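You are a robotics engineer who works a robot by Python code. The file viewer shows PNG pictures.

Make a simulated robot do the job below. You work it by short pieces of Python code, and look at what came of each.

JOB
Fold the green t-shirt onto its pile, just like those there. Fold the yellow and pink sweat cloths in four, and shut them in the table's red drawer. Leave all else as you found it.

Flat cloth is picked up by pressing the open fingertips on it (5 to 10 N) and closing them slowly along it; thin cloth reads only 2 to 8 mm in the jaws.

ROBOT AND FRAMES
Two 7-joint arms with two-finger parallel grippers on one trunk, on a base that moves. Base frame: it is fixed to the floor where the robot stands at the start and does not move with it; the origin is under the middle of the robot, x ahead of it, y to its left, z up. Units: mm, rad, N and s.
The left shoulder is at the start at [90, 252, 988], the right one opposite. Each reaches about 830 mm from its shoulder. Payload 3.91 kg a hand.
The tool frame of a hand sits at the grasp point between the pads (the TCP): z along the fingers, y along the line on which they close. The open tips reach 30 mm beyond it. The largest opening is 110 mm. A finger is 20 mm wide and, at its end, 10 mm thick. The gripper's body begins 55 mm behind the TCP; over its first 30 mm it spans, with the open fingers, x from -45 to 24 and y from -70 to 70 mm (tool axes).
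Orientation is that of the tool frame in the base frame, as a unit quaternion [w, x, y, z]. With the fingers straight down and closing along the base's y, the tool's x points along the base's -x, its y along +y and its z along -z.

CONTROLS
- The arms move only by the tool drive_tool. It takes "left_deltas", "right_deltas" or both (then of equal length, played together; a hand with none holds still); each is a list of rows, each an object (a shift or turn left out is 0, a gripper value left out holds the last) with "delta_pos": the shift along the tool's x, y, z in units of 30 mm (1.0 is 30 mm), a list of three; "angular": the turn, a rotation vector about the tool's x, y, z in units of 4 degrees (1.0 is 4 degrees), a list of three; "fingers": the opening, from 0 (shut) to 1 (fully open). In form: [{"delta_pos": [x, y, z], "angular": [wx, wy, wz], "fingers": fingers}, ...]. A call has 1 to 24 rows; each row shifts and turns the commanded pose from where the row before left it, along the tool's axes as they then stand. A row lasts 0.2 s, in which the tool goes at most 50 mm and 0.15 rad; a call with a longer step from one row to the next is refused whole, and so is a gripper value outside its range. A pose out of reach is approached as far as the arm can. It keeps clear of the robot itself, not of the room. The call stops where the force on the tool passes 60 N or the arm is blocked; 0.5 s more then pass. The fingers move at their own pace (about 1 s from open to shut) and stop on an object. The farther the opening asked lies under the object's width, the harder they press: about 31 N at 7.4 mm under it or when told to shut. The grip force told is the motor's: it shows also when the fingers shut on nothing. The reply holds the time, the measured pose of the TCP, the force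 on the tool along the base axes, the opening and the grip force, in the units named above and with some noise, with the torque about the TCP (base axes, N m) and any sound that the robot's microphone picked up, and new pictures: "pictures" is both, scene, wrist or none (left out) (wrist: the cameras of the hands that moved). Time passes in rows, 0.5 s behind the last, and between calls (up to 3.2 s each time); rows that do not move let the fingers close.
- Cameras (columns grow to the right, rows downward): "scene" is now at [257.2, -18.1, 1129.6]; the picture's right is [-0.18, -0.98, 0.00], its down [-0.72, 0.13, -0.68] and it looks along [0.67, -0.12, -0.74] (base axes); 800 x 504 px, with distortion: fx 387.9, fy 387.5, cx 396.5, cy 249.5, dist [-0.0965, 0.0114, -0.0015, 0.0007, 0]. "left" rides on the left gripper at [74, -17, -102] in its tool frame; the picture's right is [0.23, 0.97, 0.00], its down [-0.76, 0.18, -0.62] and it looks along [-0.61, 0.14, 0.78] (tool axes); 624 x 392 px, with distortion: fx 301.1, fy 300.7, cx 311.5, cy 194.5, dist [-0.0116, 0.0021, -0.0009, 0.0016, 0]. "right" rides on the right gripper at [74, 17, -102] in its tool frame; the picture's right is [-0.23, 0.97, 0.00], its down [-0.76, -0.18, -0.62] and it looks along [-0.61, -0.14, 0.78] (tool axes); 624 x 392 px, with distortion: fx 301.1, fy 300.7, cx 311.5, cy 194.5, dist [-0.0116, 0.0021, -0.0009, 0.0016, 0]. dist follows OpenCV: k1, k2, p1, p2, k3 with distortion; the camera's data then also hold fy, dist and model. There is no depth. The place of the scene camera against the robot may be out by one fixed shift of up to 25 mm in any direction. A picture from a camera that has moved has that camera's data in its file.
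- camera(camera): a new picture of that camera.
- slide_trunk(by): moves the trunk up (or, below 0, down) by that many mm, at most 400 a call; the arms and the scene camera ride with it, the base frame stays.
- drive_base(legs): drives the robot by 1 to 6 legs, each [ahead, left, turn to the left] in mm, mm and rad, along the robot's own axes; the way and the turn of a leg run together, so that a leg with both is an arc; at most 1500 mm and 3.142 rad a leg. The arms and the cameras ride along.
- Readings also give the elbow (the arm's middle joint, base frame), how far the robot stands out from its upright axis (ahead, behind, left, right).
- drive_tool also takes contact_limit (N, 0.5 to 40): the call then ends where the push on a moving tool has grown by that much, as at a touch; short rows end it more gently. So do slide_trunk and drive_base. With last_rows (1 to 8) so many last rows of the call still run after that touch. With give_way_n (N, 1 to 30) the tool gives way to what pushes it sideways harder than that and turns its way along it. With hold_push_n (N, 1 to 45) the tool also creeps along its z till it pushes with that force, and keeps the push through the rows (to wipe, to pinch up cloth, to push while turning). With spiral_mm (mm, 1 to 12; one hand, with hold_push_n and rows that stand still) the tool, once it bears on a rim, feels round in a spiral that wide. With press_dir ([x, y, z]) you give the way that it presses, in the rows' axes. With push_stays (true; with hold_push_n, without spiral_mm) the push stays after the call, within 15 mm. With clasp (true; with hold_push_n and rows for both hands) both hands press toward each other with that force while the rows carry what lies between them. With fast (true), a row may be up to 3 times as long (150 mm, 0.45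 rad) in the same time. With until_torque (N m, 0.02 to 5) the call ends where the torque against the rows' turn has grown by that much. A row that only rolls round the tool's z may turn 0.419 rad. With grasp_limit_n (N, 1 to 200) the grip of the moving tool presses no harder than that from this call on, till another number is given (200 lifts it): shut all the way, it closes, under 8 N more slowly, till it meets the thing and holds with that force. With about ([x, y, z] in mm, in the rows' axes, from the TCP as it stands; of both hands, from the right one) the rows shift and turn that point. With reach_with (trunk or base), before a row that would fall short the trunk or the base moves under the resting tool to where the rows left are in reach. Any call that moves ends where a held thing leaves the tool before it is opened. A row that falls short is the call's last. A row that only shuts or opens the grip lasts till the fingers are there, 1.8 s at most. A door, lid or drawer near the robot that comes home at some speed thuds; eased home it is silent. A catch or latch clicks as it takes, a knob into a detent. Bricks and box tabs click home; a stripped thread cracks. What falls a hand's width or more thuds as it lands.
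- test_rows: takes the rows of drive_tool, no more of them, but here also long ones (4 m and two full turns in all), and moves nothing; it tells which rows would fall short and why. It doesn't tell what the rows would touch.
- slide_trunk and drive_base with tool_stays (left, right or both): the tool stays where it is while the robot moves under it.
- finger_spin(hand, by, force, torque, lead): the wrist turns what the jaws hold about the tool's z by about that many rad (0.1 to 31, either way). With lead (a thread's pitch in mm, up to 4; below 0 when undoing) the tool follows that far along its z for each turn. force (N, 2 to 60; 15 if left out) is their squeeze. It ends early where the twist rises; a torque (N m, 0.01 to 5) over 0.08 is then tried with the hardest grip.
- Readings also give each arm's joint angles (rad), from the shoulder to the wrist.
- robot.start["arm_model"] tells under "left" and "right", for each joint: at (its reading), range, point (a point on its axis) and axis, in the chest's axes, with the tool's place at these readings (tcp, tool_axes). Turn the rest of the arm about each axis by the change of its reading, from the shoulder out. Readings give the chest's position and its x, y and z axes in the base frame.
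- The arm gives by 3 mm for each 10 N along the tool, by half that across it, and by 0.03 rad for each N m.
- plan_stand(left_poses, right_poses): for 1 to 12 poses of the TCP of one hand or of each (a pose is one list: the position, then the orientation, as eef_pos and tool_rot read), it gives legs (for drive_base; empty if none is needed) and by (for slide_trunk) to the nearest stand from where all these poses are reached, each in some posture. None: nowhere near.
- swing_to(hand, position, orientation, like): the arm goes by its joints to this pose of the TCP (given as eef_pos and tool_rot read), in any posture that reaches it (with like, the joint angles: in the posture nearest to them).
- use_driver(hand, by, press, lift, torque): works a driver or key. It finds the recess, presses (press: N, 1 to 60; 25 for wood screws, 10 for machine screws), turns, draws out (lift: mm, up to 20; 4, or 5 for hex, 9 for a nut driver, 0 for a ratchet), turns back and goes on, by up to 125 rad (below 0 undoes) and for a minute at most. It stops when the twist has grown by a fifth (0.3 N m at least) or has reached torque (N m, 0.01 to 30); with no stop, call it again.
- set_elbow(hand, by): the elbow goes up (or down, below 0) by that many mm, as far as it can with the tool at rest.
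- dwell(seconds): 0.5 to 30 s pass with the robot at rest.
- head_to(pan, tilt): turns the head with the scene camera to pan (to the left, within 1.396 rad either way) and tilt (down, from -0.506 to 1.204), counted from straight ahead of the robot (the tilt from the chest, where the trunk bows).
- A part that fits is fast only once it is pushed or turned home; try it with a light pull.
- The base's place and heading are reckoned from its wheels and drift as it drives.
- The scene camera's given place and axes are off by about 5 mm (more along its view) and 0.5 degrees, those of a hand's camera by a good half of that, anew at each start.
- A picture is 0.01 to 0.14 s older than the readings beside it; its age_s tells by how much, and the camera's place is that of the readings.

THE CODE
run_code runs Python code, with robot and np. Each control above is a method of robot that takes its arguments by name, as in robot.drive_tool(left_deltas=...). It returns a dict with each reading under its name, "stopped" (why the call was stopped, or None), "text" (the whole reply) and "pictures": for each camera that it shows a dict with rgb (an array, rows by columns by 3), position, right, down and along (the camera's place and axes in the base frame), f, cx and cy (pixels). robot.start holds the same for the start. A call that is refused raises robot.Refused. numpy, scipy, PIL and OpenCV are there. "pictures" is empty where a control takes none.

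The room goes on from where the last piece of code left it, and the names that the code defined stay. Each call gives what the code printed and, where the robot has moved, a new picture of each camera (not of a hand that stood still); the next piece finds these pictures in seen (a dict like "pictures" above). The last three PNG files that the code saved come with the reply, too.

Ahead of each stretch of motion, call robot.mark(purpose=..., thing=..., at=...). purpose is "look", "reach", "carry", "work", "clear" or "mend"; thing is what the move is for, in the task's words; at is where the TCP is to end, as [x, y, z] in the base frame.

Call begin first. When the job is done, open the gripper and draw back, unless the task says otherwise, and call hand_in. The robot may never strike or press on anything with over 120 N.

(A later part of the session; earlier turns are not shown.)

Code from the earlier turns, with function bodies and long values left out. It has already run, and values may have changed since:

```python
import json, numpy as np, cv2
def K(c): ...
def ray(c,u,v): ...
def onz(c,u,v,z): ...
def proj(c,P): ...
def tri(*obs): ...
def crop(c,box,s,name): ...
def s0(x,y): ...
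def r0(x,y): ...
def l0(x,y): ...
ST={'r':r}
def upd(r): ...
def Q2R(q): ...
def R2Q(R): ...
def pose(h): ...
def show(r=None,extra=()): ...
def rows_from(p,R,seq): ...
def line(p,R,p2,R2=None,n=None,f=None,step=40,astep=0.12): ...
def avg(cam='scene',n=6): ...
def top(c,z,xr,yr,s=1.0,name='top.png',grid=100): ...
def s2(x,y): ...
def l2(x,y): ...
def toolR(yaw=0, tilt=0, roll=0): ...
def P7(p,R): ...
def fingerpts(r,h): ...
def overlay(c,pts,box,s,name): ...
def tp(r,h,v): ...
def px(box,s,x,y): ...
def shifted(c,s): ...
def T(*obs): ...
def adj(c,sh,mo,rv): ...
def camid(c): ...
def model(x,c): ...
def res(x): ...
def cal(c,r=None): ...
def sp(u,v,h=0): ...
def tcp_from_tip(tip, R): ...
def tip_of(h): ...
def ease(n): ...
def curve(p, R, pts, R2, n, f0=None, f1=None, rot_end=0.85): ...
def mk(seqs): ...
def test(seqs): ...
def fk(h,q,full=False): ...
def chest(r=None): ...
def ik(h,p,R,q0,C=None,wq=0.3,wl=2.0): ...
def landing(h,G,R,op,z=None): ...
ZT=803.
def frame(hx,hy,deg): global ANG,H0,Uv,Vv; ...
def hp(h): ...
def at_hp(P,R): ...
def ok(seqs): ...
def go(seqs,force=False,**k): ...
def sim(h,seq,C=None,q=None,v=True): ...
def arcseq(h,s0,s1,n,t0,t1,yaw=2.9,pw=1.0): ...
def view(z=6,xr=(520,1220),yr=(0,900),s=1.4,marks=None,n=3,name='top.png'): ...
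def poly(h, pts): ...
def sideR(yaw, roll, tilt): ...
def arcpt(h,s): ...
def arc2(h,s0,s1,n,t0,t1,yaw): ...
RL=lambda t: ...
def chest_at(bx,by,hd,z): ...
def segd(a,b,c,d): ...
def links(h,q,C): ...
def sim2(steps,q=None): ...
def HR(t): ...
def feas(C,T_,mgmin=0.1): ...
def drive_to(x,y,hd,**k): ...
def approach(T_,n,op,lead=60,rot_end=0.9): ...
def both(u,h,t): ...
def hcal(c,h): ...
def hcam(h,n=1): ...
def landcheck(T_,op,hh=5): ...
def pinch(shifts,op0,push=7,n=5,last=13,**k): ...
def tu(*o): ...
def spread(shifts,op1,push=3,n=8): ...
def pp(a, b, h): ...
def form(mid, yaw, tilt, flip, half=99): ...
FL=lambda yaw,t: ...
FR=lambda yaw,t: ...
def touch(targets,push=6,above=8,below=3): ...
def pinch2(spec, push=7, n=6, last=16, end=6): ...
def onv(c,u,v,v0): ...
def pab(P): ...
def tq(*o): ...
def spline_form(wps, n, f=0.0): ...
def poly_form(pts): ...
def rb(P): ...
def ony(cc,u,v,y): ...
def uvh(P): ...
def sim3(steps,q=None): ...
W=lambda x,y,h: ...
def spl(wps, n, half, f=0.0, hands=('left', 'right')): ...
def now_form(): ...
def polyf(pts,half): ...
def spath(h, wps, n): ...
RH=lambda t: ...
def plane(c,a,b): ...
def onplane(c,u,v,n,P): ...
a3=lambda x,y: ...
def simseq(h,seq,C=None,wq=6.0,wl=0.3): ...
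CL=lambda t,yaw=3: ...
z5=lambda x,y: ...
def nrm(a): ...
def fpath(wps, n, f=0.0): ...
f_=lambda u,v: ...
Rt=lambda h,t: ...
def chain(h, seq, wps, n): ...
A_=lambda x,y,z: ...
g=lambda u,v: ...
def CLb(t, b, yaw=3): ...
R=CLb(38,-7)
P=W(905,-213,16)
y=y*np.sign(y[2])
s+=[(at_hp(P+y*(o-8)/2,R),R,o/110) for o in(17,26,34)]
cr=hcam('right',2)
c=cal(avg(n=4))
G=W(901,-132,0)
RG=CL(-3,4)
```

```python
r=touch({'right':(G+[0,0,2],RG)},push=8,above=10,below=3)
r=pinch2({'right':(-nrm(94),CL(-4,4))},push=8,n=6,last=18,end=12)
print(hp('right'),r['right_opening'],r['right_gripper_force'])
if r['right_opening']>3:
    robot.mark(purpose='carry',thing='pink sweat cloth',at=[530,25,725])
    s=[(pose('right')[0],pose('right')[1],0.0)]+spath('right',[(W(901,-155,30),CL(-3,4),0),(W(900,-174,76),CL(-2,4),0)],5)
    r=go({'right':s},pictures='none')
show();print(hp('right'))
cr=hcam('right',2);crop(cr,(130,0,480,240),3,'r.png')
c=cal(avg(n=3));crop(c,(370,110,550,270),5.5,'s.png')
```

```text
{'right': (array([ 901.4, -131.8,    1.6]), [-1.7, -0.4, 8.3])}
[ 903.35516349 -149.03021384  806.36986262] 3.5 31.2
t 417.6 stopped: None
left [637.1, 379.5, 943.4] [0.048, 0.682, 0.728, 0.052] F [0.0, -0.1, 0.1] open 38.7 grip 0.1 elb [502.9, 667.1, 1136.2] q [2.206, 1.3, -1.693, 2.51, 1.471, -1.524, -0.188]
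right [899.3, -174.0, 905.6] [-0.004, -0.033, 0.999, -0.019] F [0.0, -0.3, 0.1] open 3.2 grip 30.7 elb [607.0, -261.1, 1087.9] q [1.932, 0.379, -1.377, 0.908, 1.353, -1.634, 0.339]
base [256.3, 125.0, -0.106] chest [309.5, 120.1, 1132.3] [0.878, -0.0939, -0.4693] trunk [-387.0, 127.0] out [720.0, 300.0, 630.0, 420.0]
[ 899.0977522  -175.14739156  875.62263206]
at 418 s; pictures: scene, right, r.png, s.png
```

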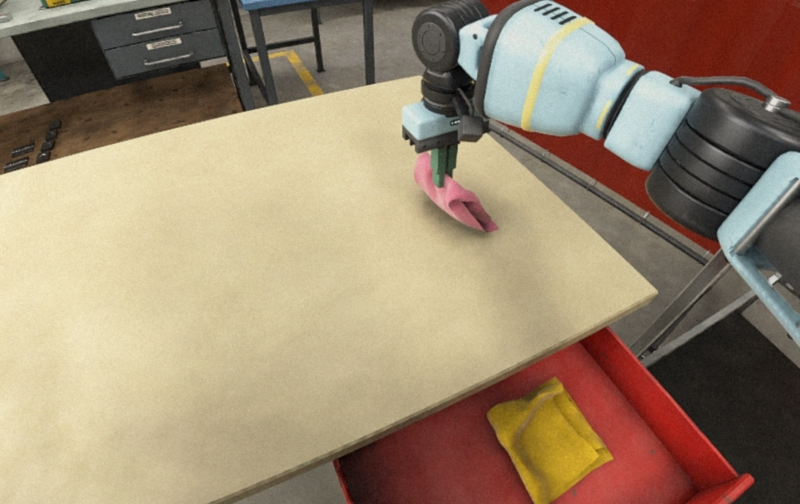

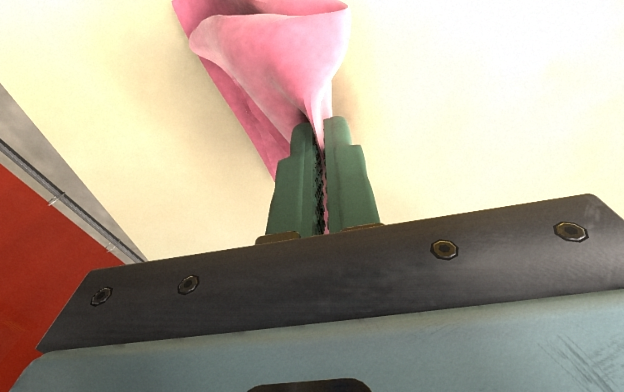

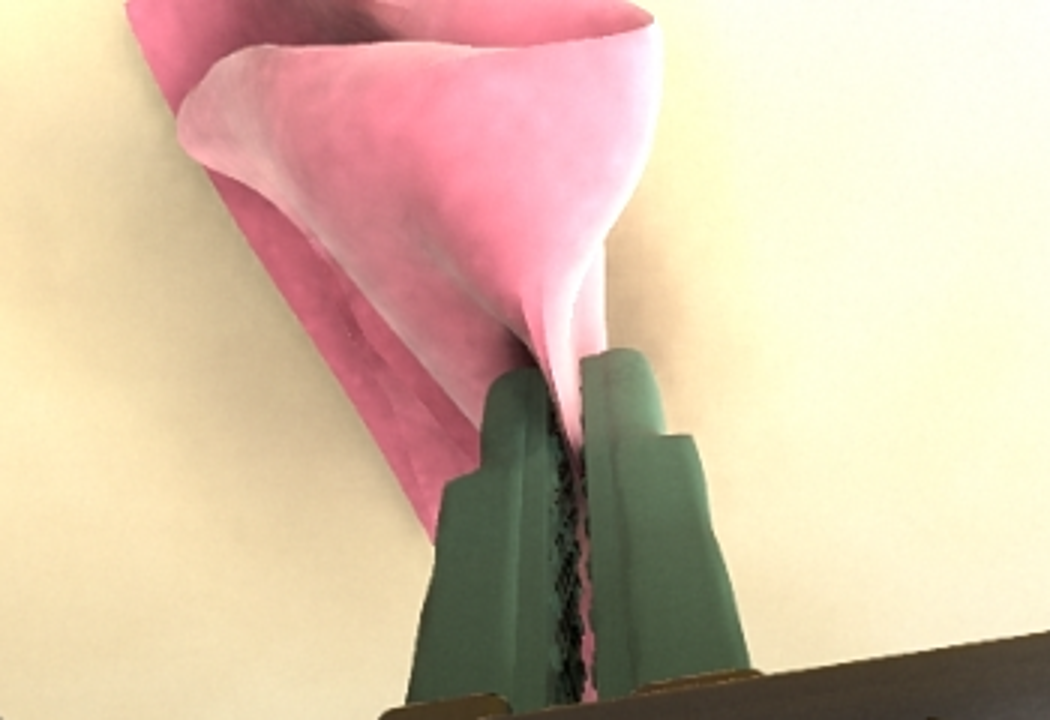

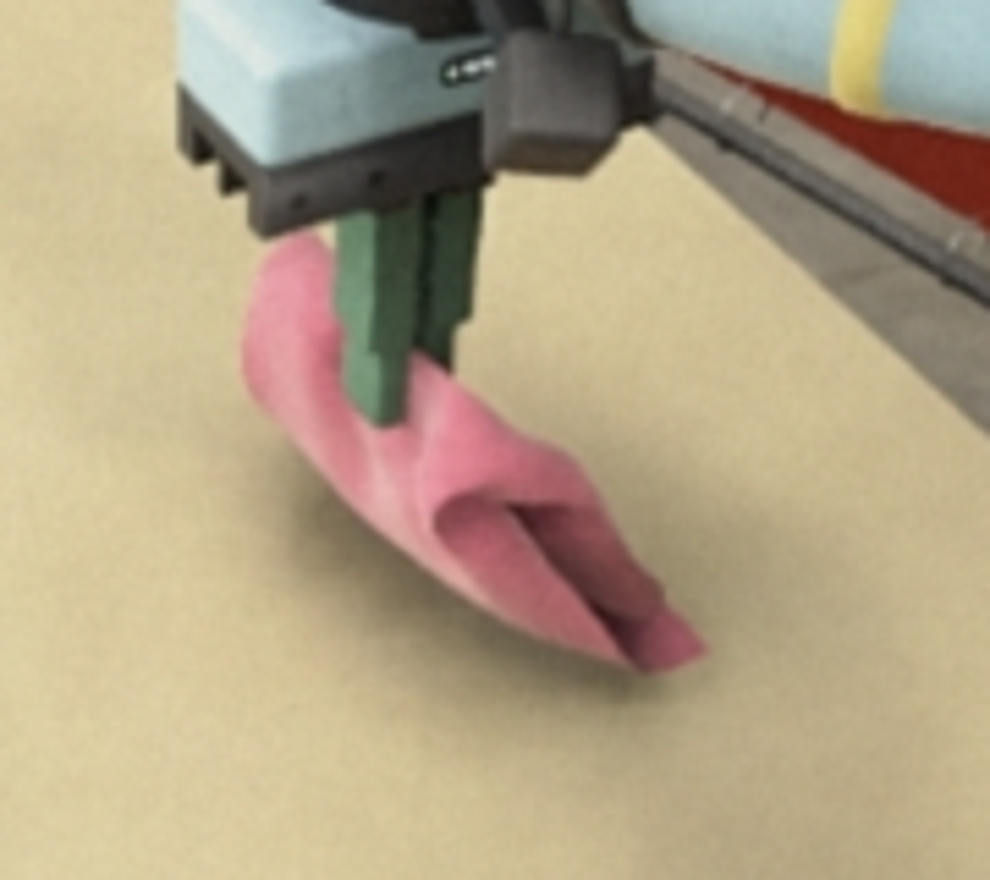

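```python
for bx,by,hd in[(30,150,0.0),(70,190,0.0)]:
    C=chest_at(bx,by,hd,1133);print(bx,by,hd)
    q0={'right':np.array(ST['r']['right_joint angles'])}
    wp=[(A_(650,-40,940),CL(0)),(A_(535,-80,925),CL(0)),(A_(528,-105,815),CL(-3)),(A_(528,-50,775),CL(-10)),(A_(528,-3,699),CL(-15)),(A_(528,50,703),CL(-6)),(A_(500,20,800),CL(0)),(A_(400,-70,815),CL(0)),
        (A_(315,-130,780),CLb(0,2)),(A_(312,-142,692),CLb(0,0)),(A_(450,-135,692),CLb(0,-14)),(A_(592,-128,692),CLb(0,-28))]
    sim3([(str(P),C,{'right':(P,R)}) for P,R in wp],q0)
```

```text
30 150 0.0
[650. -40. 940.] | r err0 mg0.29 q[ 2.   0.5 -1.4  1.2  1.5 -1.7  0.7] elb[ 406. -224. 1118.]
[535. -80. 925.] | r err0 mg0.33 q[ 2.   0.8 -1.4  1.8  1.6 -1.7  1. ] elb[ 346. -322. 1114.]
[ 528. -105.  815.] | r err0 mg0.51 q[ 1.9  0.8 -1.6  1.8  1.4 -1.5  0.9] elb[ 333. -330. 1074.]
[528. -50. 775.] | r err0 mg0.47 q[ 1.8  0.6 -1.7  1.7  1.3 -1.5  1.1] elb[ 374. -273. 1056.]
[528.  -3. 699.] | r err0 mg0.51 q[ 1.7  0.4 -1.8  1.5  1.2 -1.5  1.2] elb[ 393. -205. 1016.]
[528.  50. 703.] | r err0 mg0.60 q[ 1.7  0.4 -1.7  1.5  1.2 -1.4  1.2] elb[ 395. -192. 1009.]
[500.  20. 800.] | r err0 mg0.54 q[ 1.8  0.6 -1.6  1.8  1.3 -1.5  1.2] elb[ 380. -262. 1057.]
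[400. -70. 815.] | r err0 mg0.22 q[ 1.8  1.  -1.6  2.3  1.3 -1.5  1.3] elb[ 301. -360. 1074.]
[ 315. -130.  780.] | r err0 mg0.02 q[ 1.7  1.3 -1.7  2.5  1.1 -1.4  1.2] elb[ 215. -410. 1074.]
[ 312. -142.  692.] | r err0 mg0.17 q[ 1.5  1.2 -1.8  2.3  0.9 -1.2  1.2] elb[ 212. -404. 1042.]
[ 450. -135.  692.] | r err0 mg0.42 q[ 1.6  1.1 -1.7  2.1  0.8 -1.1  1.2] elb[ 255. -380. 1030.]
[ 592. -128.  692.] | r err0 mg0.78 q[ 1.6  0.9 -1.6  1.7  0.7 -0.9  1.1] elb[ 302. -339. 1012.]
70 190 0.0
[650. -40. 940.] | r err0 mg0.29 q[ 2.   0.6 -1.4  1.5  1.5 -1.7  0.8] elb[ 418. -239. 1116.]
[535. -80. 925.] | r err0 mg0.34 q[ 2.   1.  -1.4  2.   1.6 -1.7  0.9] elb[ 345. -321. 1115.]
[ 528. -105.  815.] | r err0 mg0.52 q[ 1.8  1.  -1.6  2.   1.4 -1.5  0.9] elb[ 332. -328. 1079.]
[528. -50. 775.] | r err0 mg0.47 q[ 1.8  0.8 -1.7  1.9  1.2 -1.5  1.1] elb[ 382. -277. 1057.]
[528.  -3. 699.] | r err0 mg0.49 q[ 1.7  0.6 -1.8  1.7  1.1 -1.5  1.2] elb[ 411. -214. 1014.]
[528.  50. 703.] | r err0 mg0.58 q[ 1.7  0.5 -1.7  1.7  1.1 -1.4  1.2] elb[ 415. -202. 1008.]
[500.  20. 800.] | r err0 mg0.48 q[ 1.8  0.7 -1.6  2.   1.3 -1.5  1.2] elb[ 391. -266. 1057.]
[400. -70. 815.] | r err0 mg0.08 q[ 1.8  1.2 -1.6  2.4  1.3 -1.5  1.2] elb[ 289. -355. 1079.]
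[ 315. -130.  780.] | r err16 mg0.00 q[ 1.6  1.5 -1.7  2.5  1.1 -1.3  1.1] elb[ 193. -389. 1090.]
[ 312. -142.  692.] | r err0 mg0.11 q[ 1.4  1.4 -1.8  2.4  0.8 -1.1  1.2] elb[ 198. -385. 1065.]
[ 450. -135.  692.] | r err0 mg0.33 q[ 1.4  1.2 -1.7  2.2  0.7 -1.1  1.1] elb[ 245. -367. 1043.]
[ 592. -128.  692.] | r err0 mg0.65 q[ 1.5  1.  -1.6  1.9  0.6 -0.9  1.1] elb[ 298. -333. 1017.]
at 418 s; pictures: none, as the robot has not moved
```

```python
r=go({'right':spath('right',[(W(897,-186,115),CL(-1,2),0),(W(875,-192,146),CL(0,-2),0)],5)},pictures='none')
show();print(hp('right'))
cr=hcam('right',1);crop(cr,(130,0,480,240),3,'r.png')
c=cal(avg(n=2));crop(c,(390,90,570,270),5.5,'s.png')
```

```text
t 419.3 stopped: None
left [637.3, 379.7, 943.2] [0.048, 0.682, 0.728, 0.051] F [-0.1, -0.1, 0.3] open 38.7 grip 0.1 elb [503.0, 667.1, 1137.1] q [2.204, 1.3, -1.695, 2.51, 1.47, -1.522, -0.188]
right [875.1, -191.9, 978.1] [-0.001, 0.016, 1.0, 0.001] F [-0.2, 0.1, 0.0] open 3.2 grip 31.0 elb [589.9, -298.1, 1119.0] q [2.021, 0.501, -1.333, 1.077, 1.44, -1.747, 0.485]
base [256.3, 125.0, -0.106] chest [309.7, 120.3, 1132.6] [0.8781, -0.0939, -0.4691] trunk [-387.0, 127.0] out [700.0, 300.0, 630.0, 460.0]
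[ 875.04097523 -191.83905572  948.10011997]
at 420 s; pictures: scene, right, r.png, s.png
```

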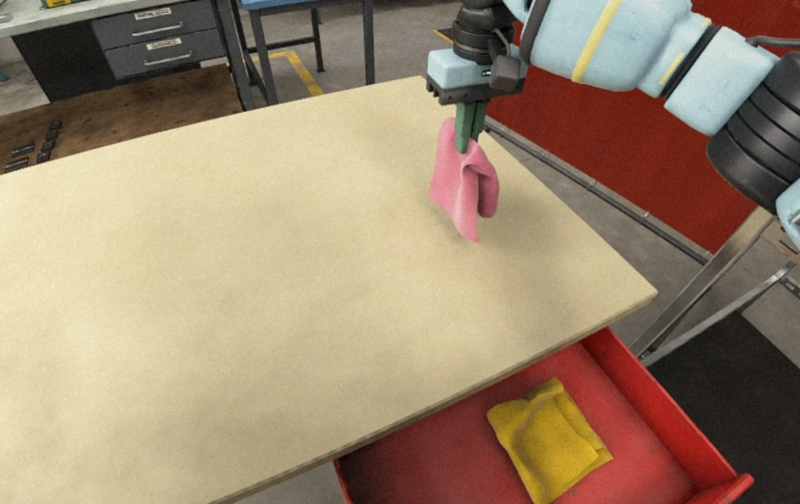

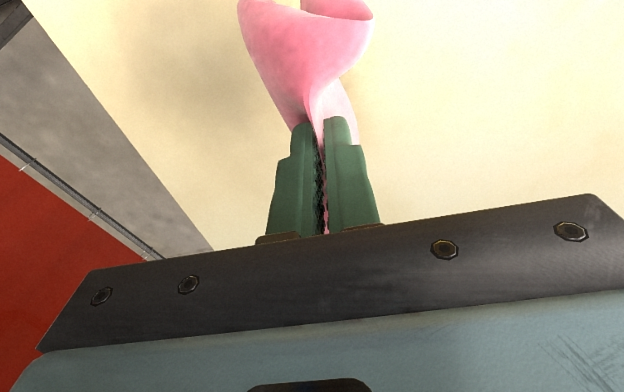

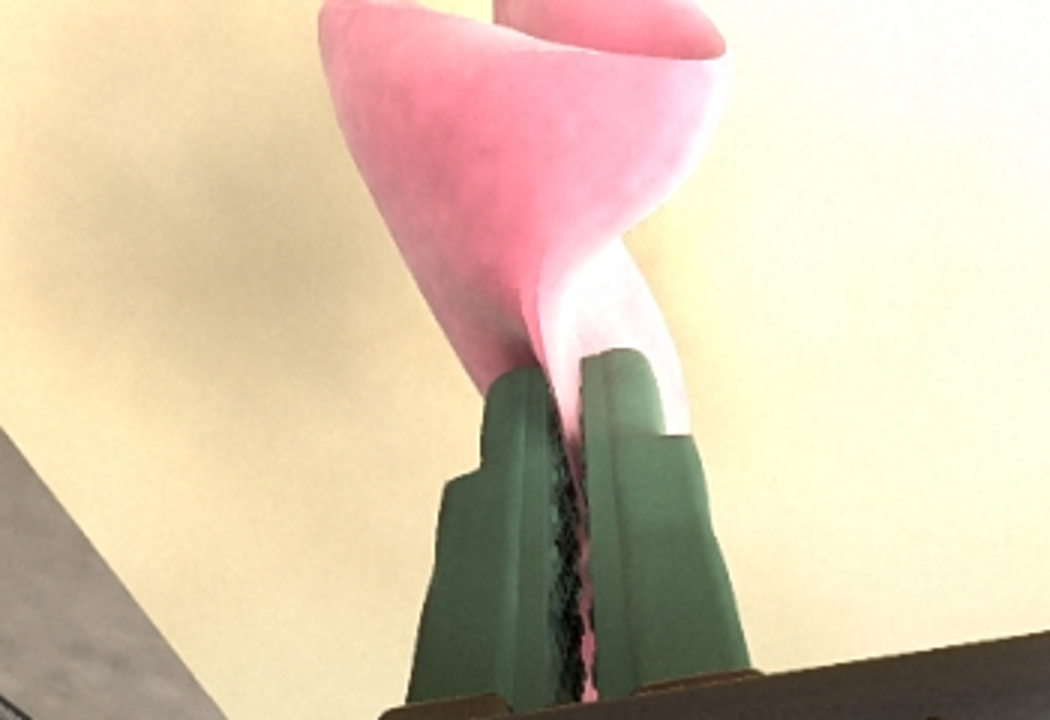

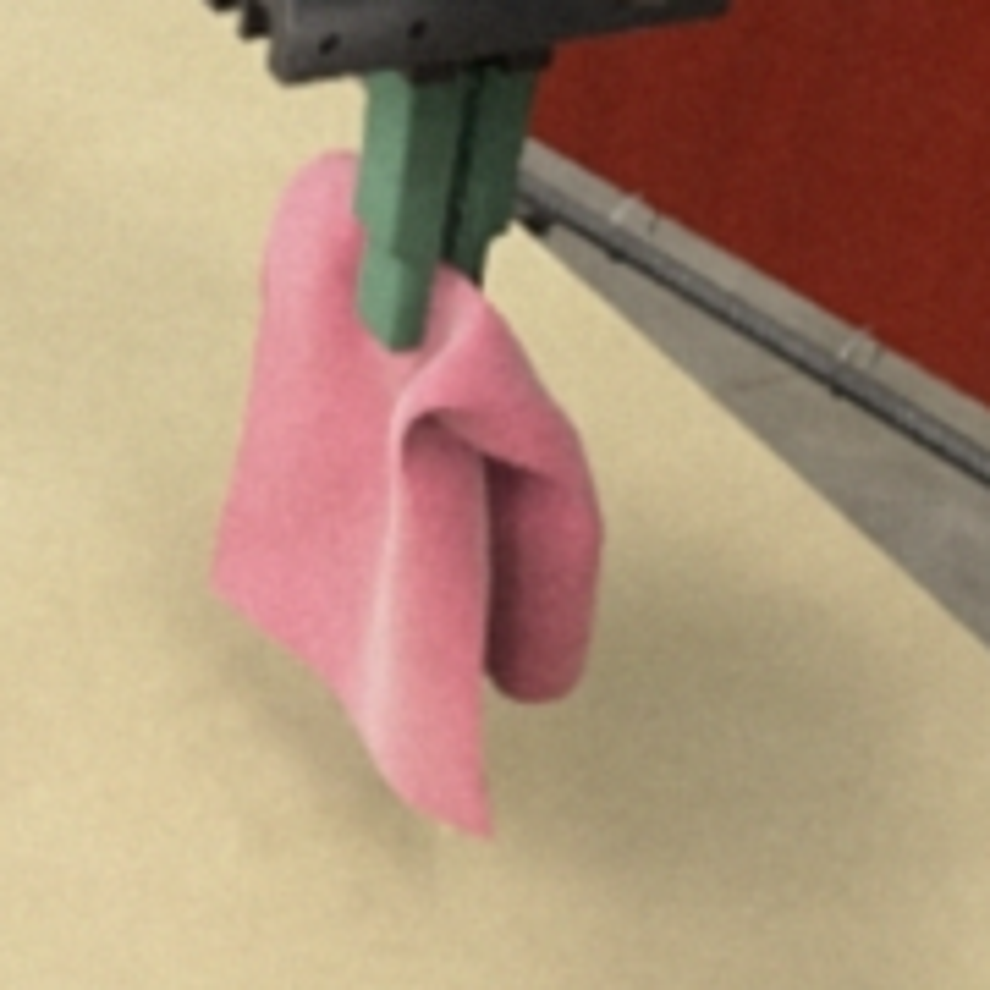

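```python
for nm,(u,v) in[('lower near',(490,835)),('lower far',(212,585)),('upper near',(545,700))]:
    print(nm,[onz(c,390+u/5.5,90+v/5.5,z).round() for z in(815,830,845,860)])
robot.mark(purpose='carry',thing='pink sweat cloth',at=[530,5,730])
r=drive_to(5,150,0.0)
r=upd(robot.head_to(pan=-0.45,tilt=0.9))
show();print(hp('right'))
c=cal(avg(n=3));top(c,684,(330,680),(-400,160),1.9,'top.png',50)
```

```text
lower near [array([ 814., -202.,  815.]), array([ 803., -193.,  830.]), array([ 791., -184.,  845.]), array([ 780., -174.,  860.])]
lower far [array([ 940., -174.,  815.]), array([ 924., -166.,  830.]), array([ 909., -158.,  845.]), array([ 893., -149.,  860.])]
upper near [array([ 856., -245.,  815.]), array([ 843., -235.,  830.]), array([ 831., -224.,  845.]), array([ 818., -213.,  860.])]
t 423.5 stopped: None
left [357.3, 439.6, 943.0] [0.046, 0.645, 0.761, 0.054] F [0.0, -0.3, 0.1] open 38.7 grip 0.2 elb [194.8, 713.1, 1137.0] q [2.204, 1.3, -1.695, 2.51, 1.47, -1.522, -0.188]
right [651.4, -105.5, 978.0] [0.001, -0.03, 1.0, -0.001] F [-0.1, -0.2, 0.2] open 3.2 grip 30.6 elb [378.0, -240.0, 1118.2] q [2.021, 0.504, -1.335, 1.084, 1.435, -1.745, 0.496]
base [4.2, 151.1, -0.005] chest [57.3, 148.8, 1132.5] [0.8832, -0.0056, -0.469] trunk [-387.0, 127.0] out [700.0, 300.0, 630.0, 460.0]
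[ 651.46174431 -105.55814755  948.00011989]
at 424 s; pictures: scene, right, left, top.png
```

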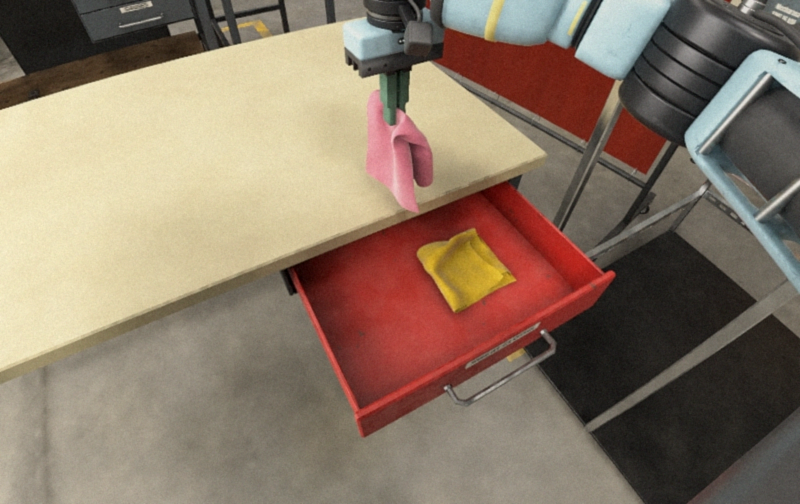

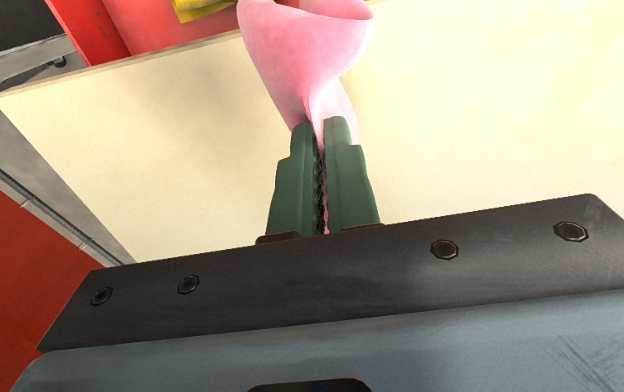

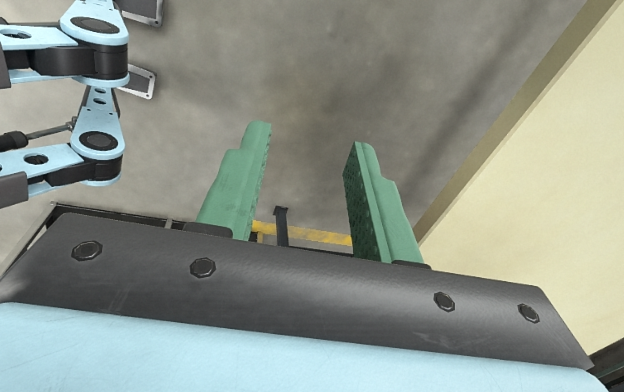

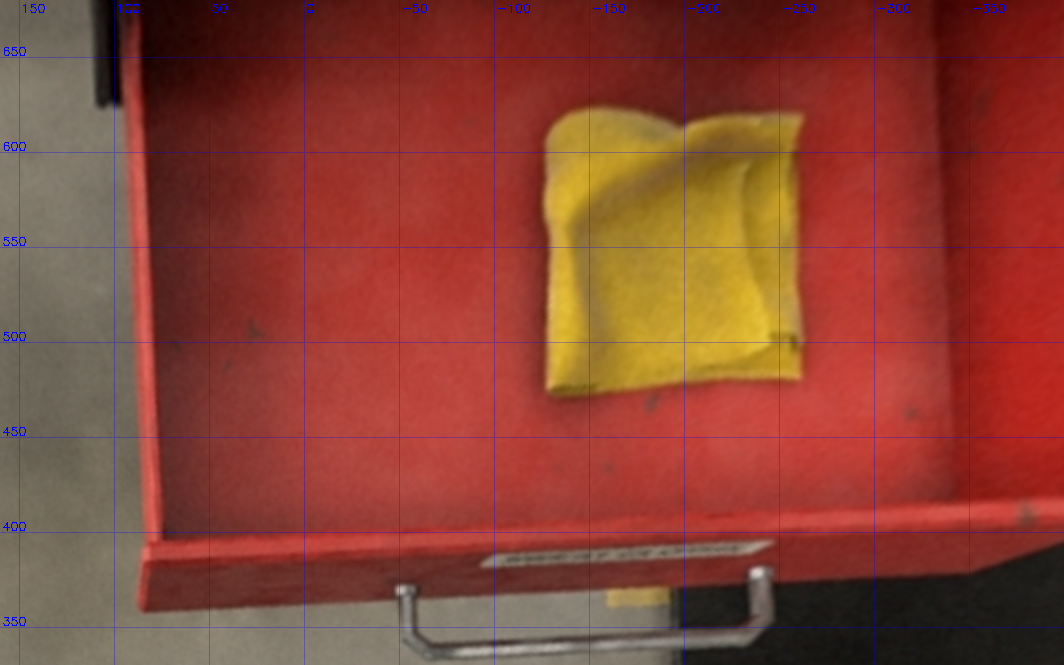

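```python
print('left wall top',[onz(c,u,v,752).round() for u,v in[(295,275),(325,340),(355,405)]])
s=spath('right',[(A_(570,-112,944),CL(0),0),(A_(533,-118,905),CL(0),0),(A_(530,-122,850),CL(-1),0),(A_(530,-120,824),CL(-3),0)],9)
s=chain('right',s,[(A_(529,-96,803),CL(-7),0),(A_(527,-62,780),CL(-12),0),(A_(526,-32,752),CL(-16),0)],8)
r=go({'right':s},pictures='none')
show();print(hp('right'))
cr=hcam('right',2);im=np.clip(255*(cr['rgb']/255.)**0.8,0,255).astype(np.uint8);crop(im,(150,0,480,240),3.2,'r.png')
c=cal(avg(n=3));crop(c,(290,200,510,400),4.5,'s.png')
```

```text
left wall top [array([609.,  90., 752.]), array([484.,  85., 752.]), array([383.,  81., 752.])]
t 427.8 stopped: None
left [357.4, 439.6, 942.9] [0.046, 0.645, 0.761, 0.054] F [0.0, 0.0, 0.2] open 38.7 grip 0.1 elb [195.2, 713.1, 1136.0] q [2.206, 1.3, -1.693, 2.51, 1.471, -1.524, -0.188]
right [525.5, -23.3, 781.0] [0.004, -0.027, 0.99, -0.139] F [-0.3, 0.2, 0.0] open 3.2 grip 31.1 elb [363.0, -229.9, 1014.0] q [1.698, 0.473, -1.541, 1.574, 1.11, -1.681, 1.058]
base [4.2, 151.2, -0.005] chest [57.3, 148.8, 1131.9] [0.8828, -0.0056, -0.4697] trunk [-387.0, 127.0] out [560.0, 300.0, 630.0, 440.0]
[525.96270319 -31.54875071 752.16002744]
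at 428 s; pictures: scene, right, r.png, s.png
```

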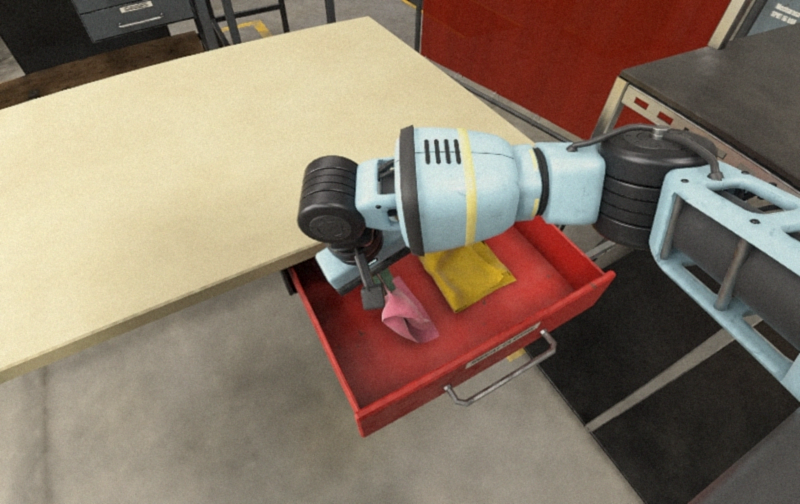

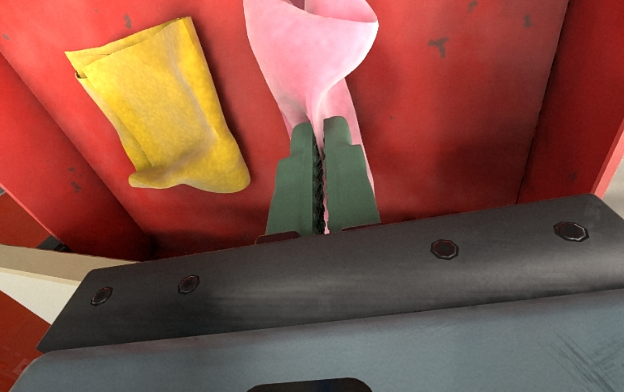

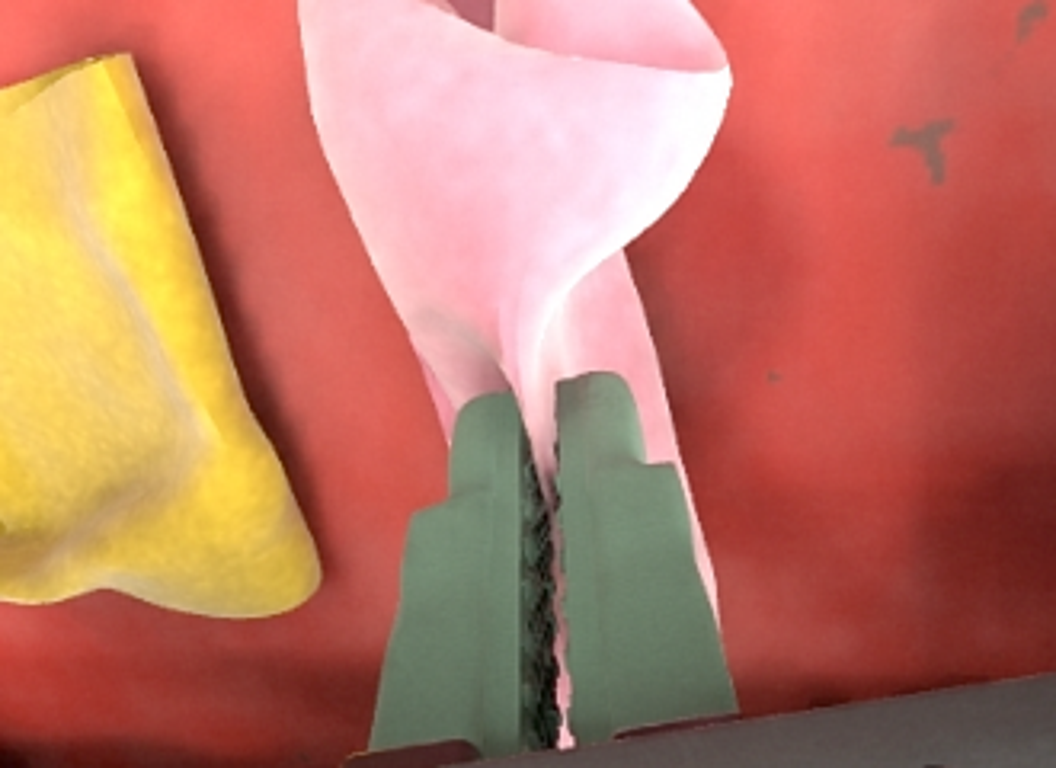

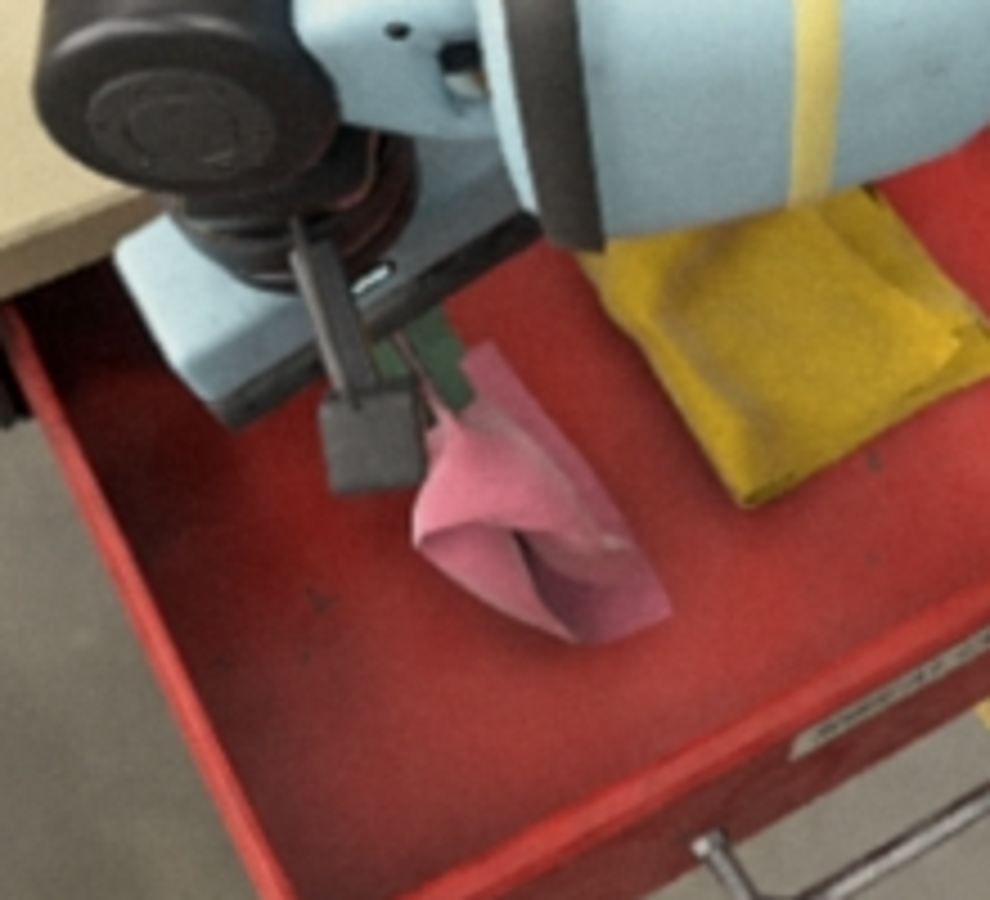

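```python
R=CL(-16);P=A_(524,10,702)
s=spath('right',[(A_(525,-8,726),CL(-16),0),(P,R,0)],5)
y=R.apply([0,1,0]);y=y*np.sign(y[2])
s+=[(at_hp(P+y*(o-4)/2*0.3,R),R,o/110) for o in(12,20,26)]
r=go({'right':s},pictures='none')
show();print(hp('right'))
cr=hcam('right',2);im=np.clip(255*(cr['rgb']/255.)**0.9,0,255).astype(np.uint8);crop(im,(130,0,480,240),3,'r.png')
c=cal(avg(n=3));crop(c,(290,220,510,420),4.5,'s.png')
```

```text
t 429.7 stopped: None
left [357.3, 439.5, 943.0] [0.046, 0.645, 0.761, 0.054] F [0.0, -0.3, 0.1] open 38.7 grip 0.1 elb [195.2, 713.1, 1136.0] q [2.206, 1.3, -1.693, 2.51, 1.471, -1.524, -0.188]
right [523.8, 15.3, 732.2] [0.003, -0.028, 0.99, -0.14] F [-0.3, 0.2, 0.0] open 25.9 grip 0.1 elb [368.0, -189.1, 990.1] q [1.639, 0.344, -1.59, 1.431, 1.061, -1.609, 1.08]
base [4.2, 151.2, -0.005] chest [57.3, 148.7, 1131.8] [0.8828, -0.0056, -0.4697] trunk [-387.0, 127.0] out [560.0, 300.0, 630.0, 400.0]
[524.21319629   6.99313528 703.37596025]
at 430 s; pictures: scene, right, r.png, s.png
```

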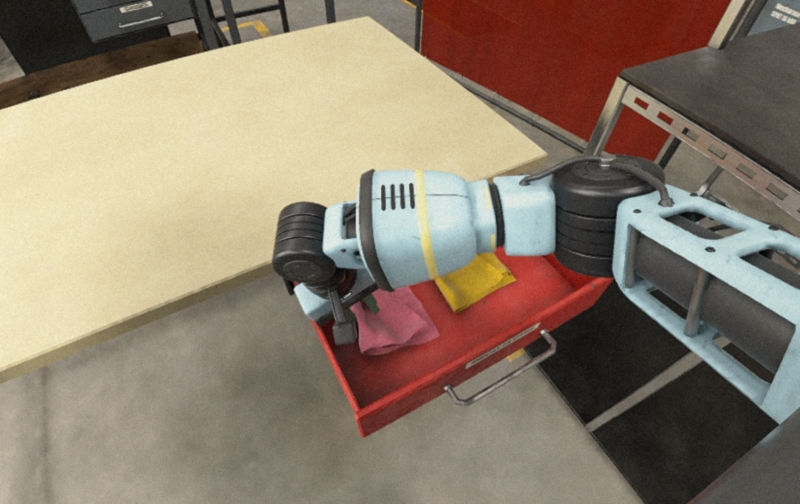

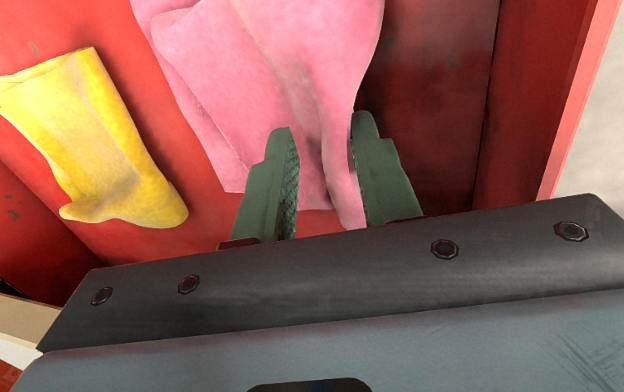

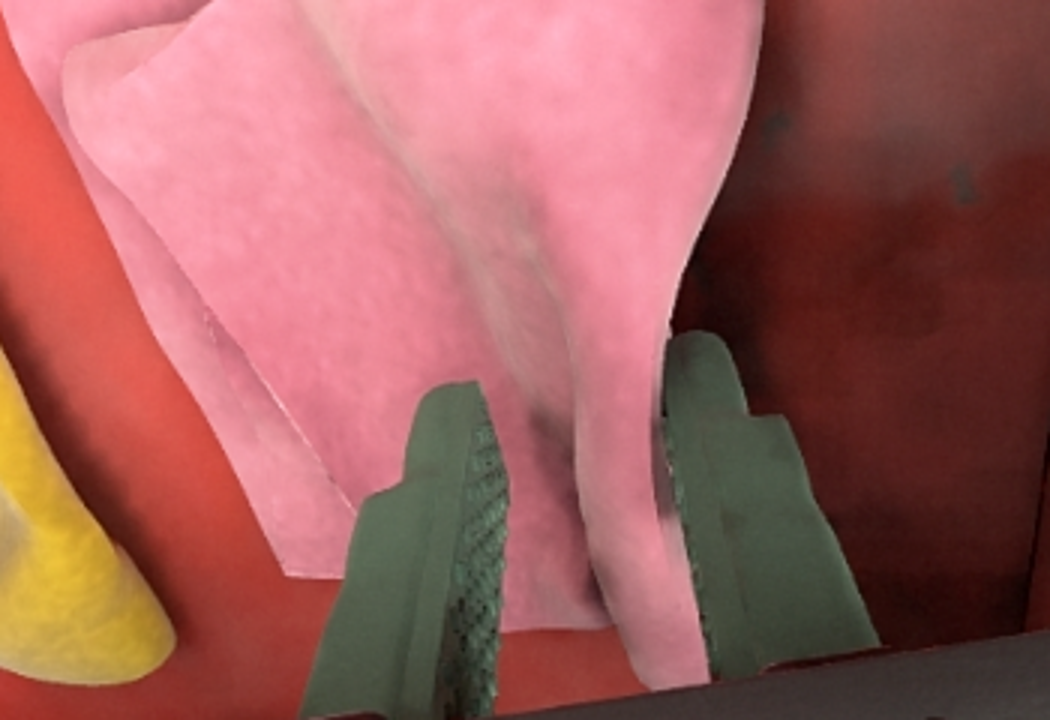

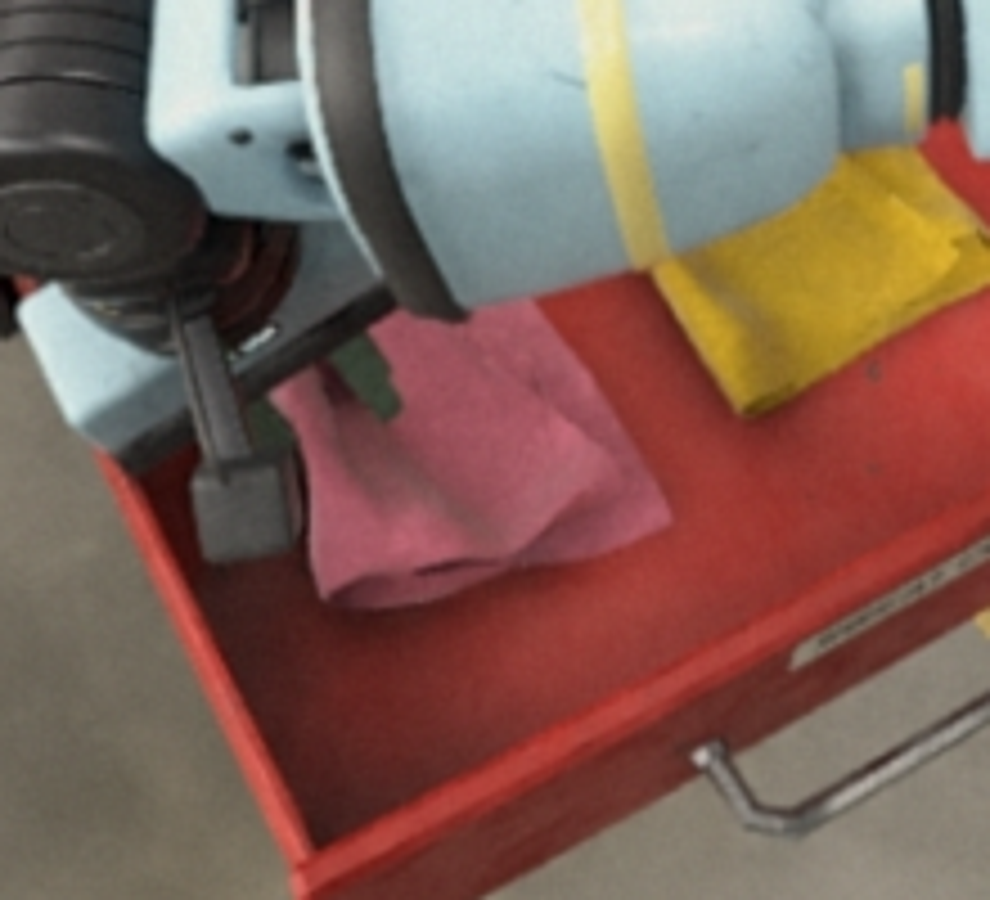

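```python
robot.mark(purpose='clear',thing='pink sweat cloth',at=[505,35,815])
r=go({'right':spath('right',[(A_(523,28,704),CL(-9),24/110),(A_(522,50,706),CL(-4),22/110),(A_(520,52,735),CL(-2),18/110),(A_(495,30,792),CL(0),12/110)],9)},pictures='none')
show();print(hp('right'))
cr=hcam('right',2);im=np.clip(255*(cr['rgb']/255.)**0.9,0,255).astype(np.uint8);crop(im,(60,0,410,240),3,'r.png')
c=cal(avg(n=3));crop(c,(290,220,510,420),4.5,'s.png')
```

```text
t 432.1 stopped: None
left [357.3, 439.6, 942.9] [0.046, 0.645, 0.761, 0.054] F [0.1, -0.3, 0.1] open 38.7 grip 0.1 elb [195.0, 713.0, 1137.2] q [2.203, 1.3, -1.696, 2.51, 1.466, -1.52, -0.188]
right [494.6, 29.3, 822.3] [0.0, -0.024, 1.0, 0.001] F [-0.1, -0.2, 0.0] open 12.0 grip 0.1 elb [355.1, -245.9, 1014.0] q [1.67, 0.524, -1.405, 1.754, 1.237, -1.597, 1.143]
base [4.2, 151.1, -0.005] chest [57.0, 148.6, 1133.4] [0.8838, -0.0055, -0.4678] trunk [-387.0, 127.0] out [530.0, 300.0, 630.0, 460.0]
[494.59856083  29.3599654  792.30005997]
at 432 s; pictures: scene, right, r.png, s.png
```

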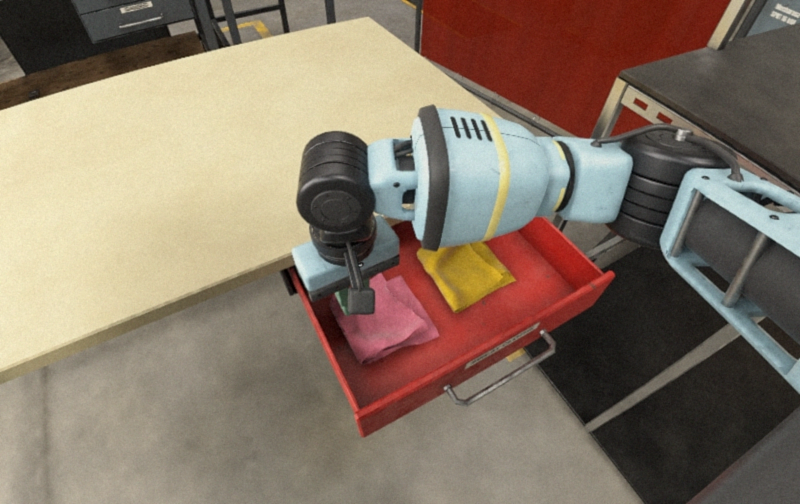

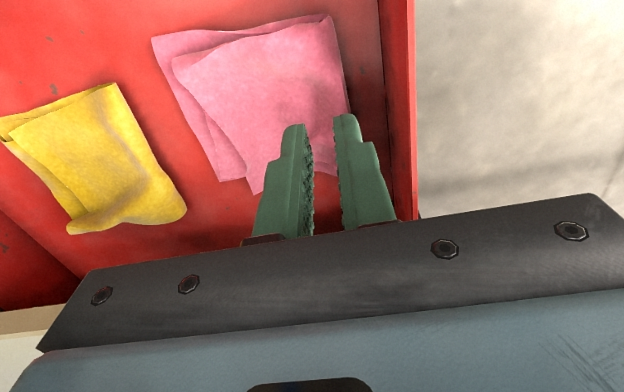

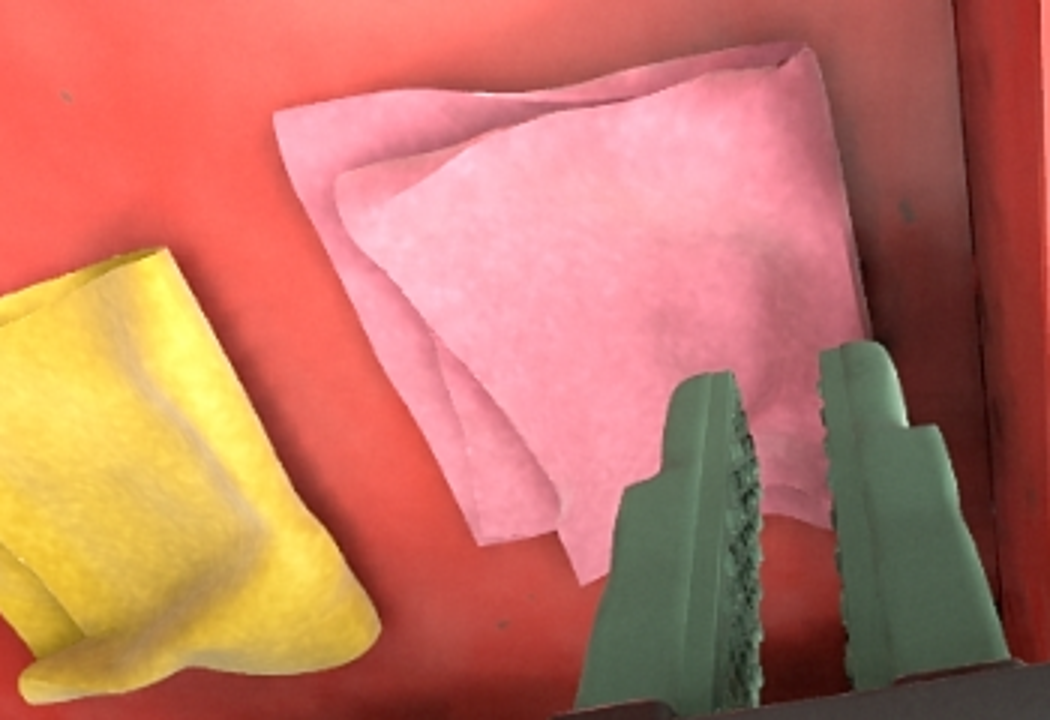

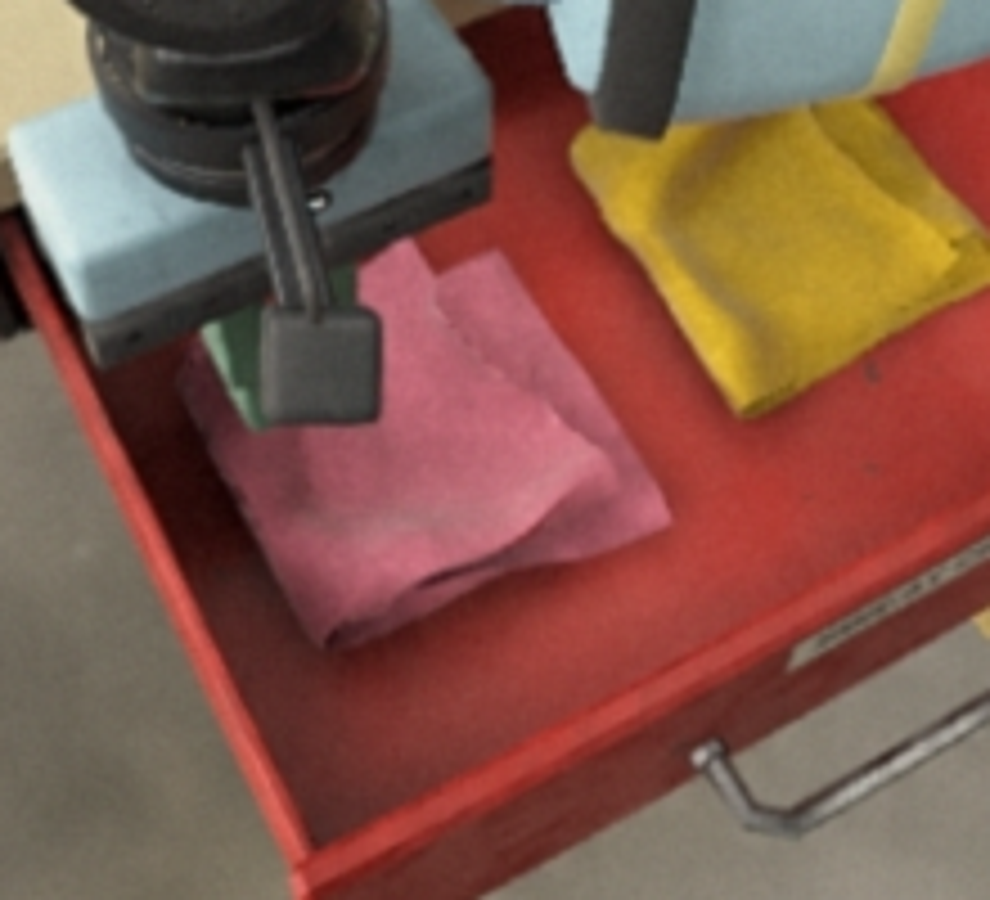

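```python
top(cr,686,(400,680),(-290,100),2.7,'top.png',50)
g=lambda u,v:(60+u/3,v/3);gs=lambda u,v:(290+u/4.5,220+v/4.5)
for nm,a,b in[('lower near',(273,113),(671,522)),('lower far',(480,546),(498,250)),('upper far',(583,585),(408,238)),('upper near',(335,195),(616,475)),('fold near',(807,43),(332,648)),('yellow fold near',(165,247),(748,416))]:
    print(nm,tri((cr,*g(*a)),(c,*gs(*b))),onz(cr,*g(*a),684).round())
```

```text
lower near (array([447.5, -85.4, 684.6]), [1.5, 1.5]) [448. -87. 684.]
lower far (array([567. , -74.4, 705. ]), [0.7, 0.7]) [582. -85. 684.]
upper far (array([573.1, -40.5, 724.8]), [0.1, 0.1]) [604. -56. 684.]
upper near (array([464.8, -71. , 702.2]), [1.2, 1.2]) [469. -81. 684.]
fold near (array([458. ,  42.4, 678.7]), [0.5, 0.5]) [458.  43. 684.]
yellow fold near (array([ 472.6, -132. ,  683.1]), [0.5, 0.5]) [ 473. -132.  684.]
at 432 s; pictures: top.png
```

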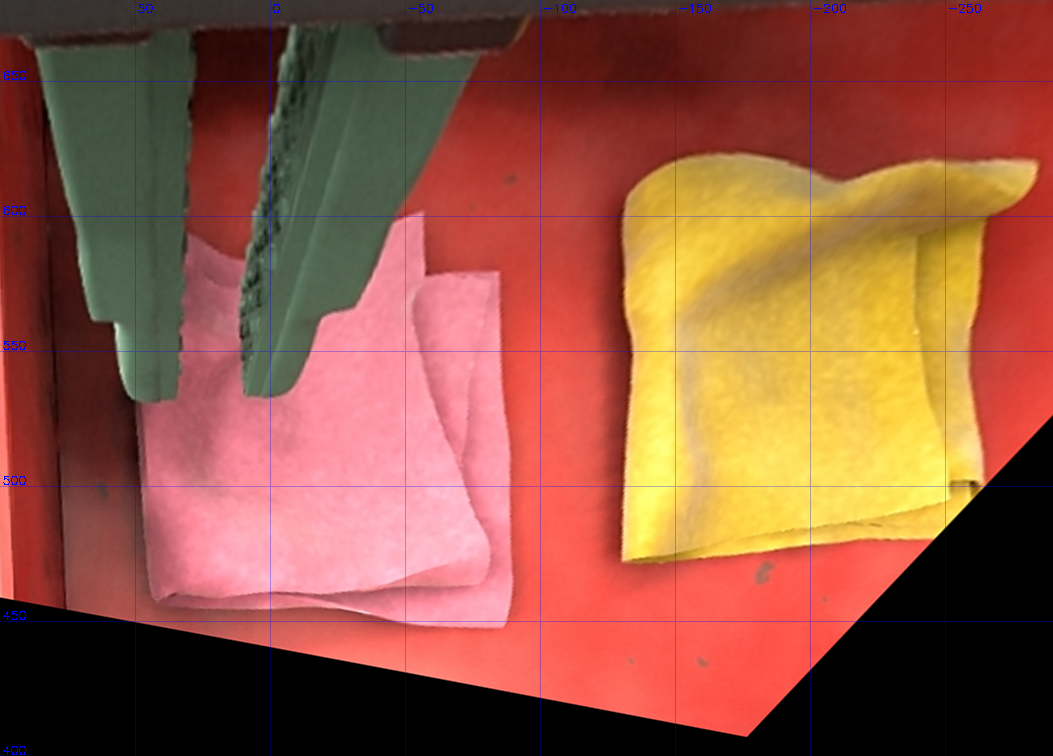

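```python
Gm=W(0,0,0)
pin=A_(556,-76,686);d=nrm(72)   # closing line, from the pin towards the dragging finger
Gn=pin+d*(5+27);Rn=CL(0,-18)
print(Gn,Rn.apply([0,1,0]))
overlay(cr,landing('right',Gn,Rn,54),(120,0,380,220),4,'a.png')
C=chest();q=sim3([('n',C,{'right':(Gn,Rn)})])
print('table edge',[onz(c,u,v,ZT).round() for u,v in[(200,290),(290,254),(0,369)]])
crop(c,(400,215,530,320),7,'s.png')
```

```text
[565.88854382 -45.56619148 686.        ] [0.30901699 0.95105652 0.        ]
n | r err0 mg0.64 q[ 1.6  0.5 -1.4  1.3  1.2 -1.4  1.1] elb[ 341. -243.  981.]
table edge [array([603., 221., 803.]), array([610.,  87., 803.]), array([593., 496., 803.])]
at 432 s; pictures: a.png, s.png
```

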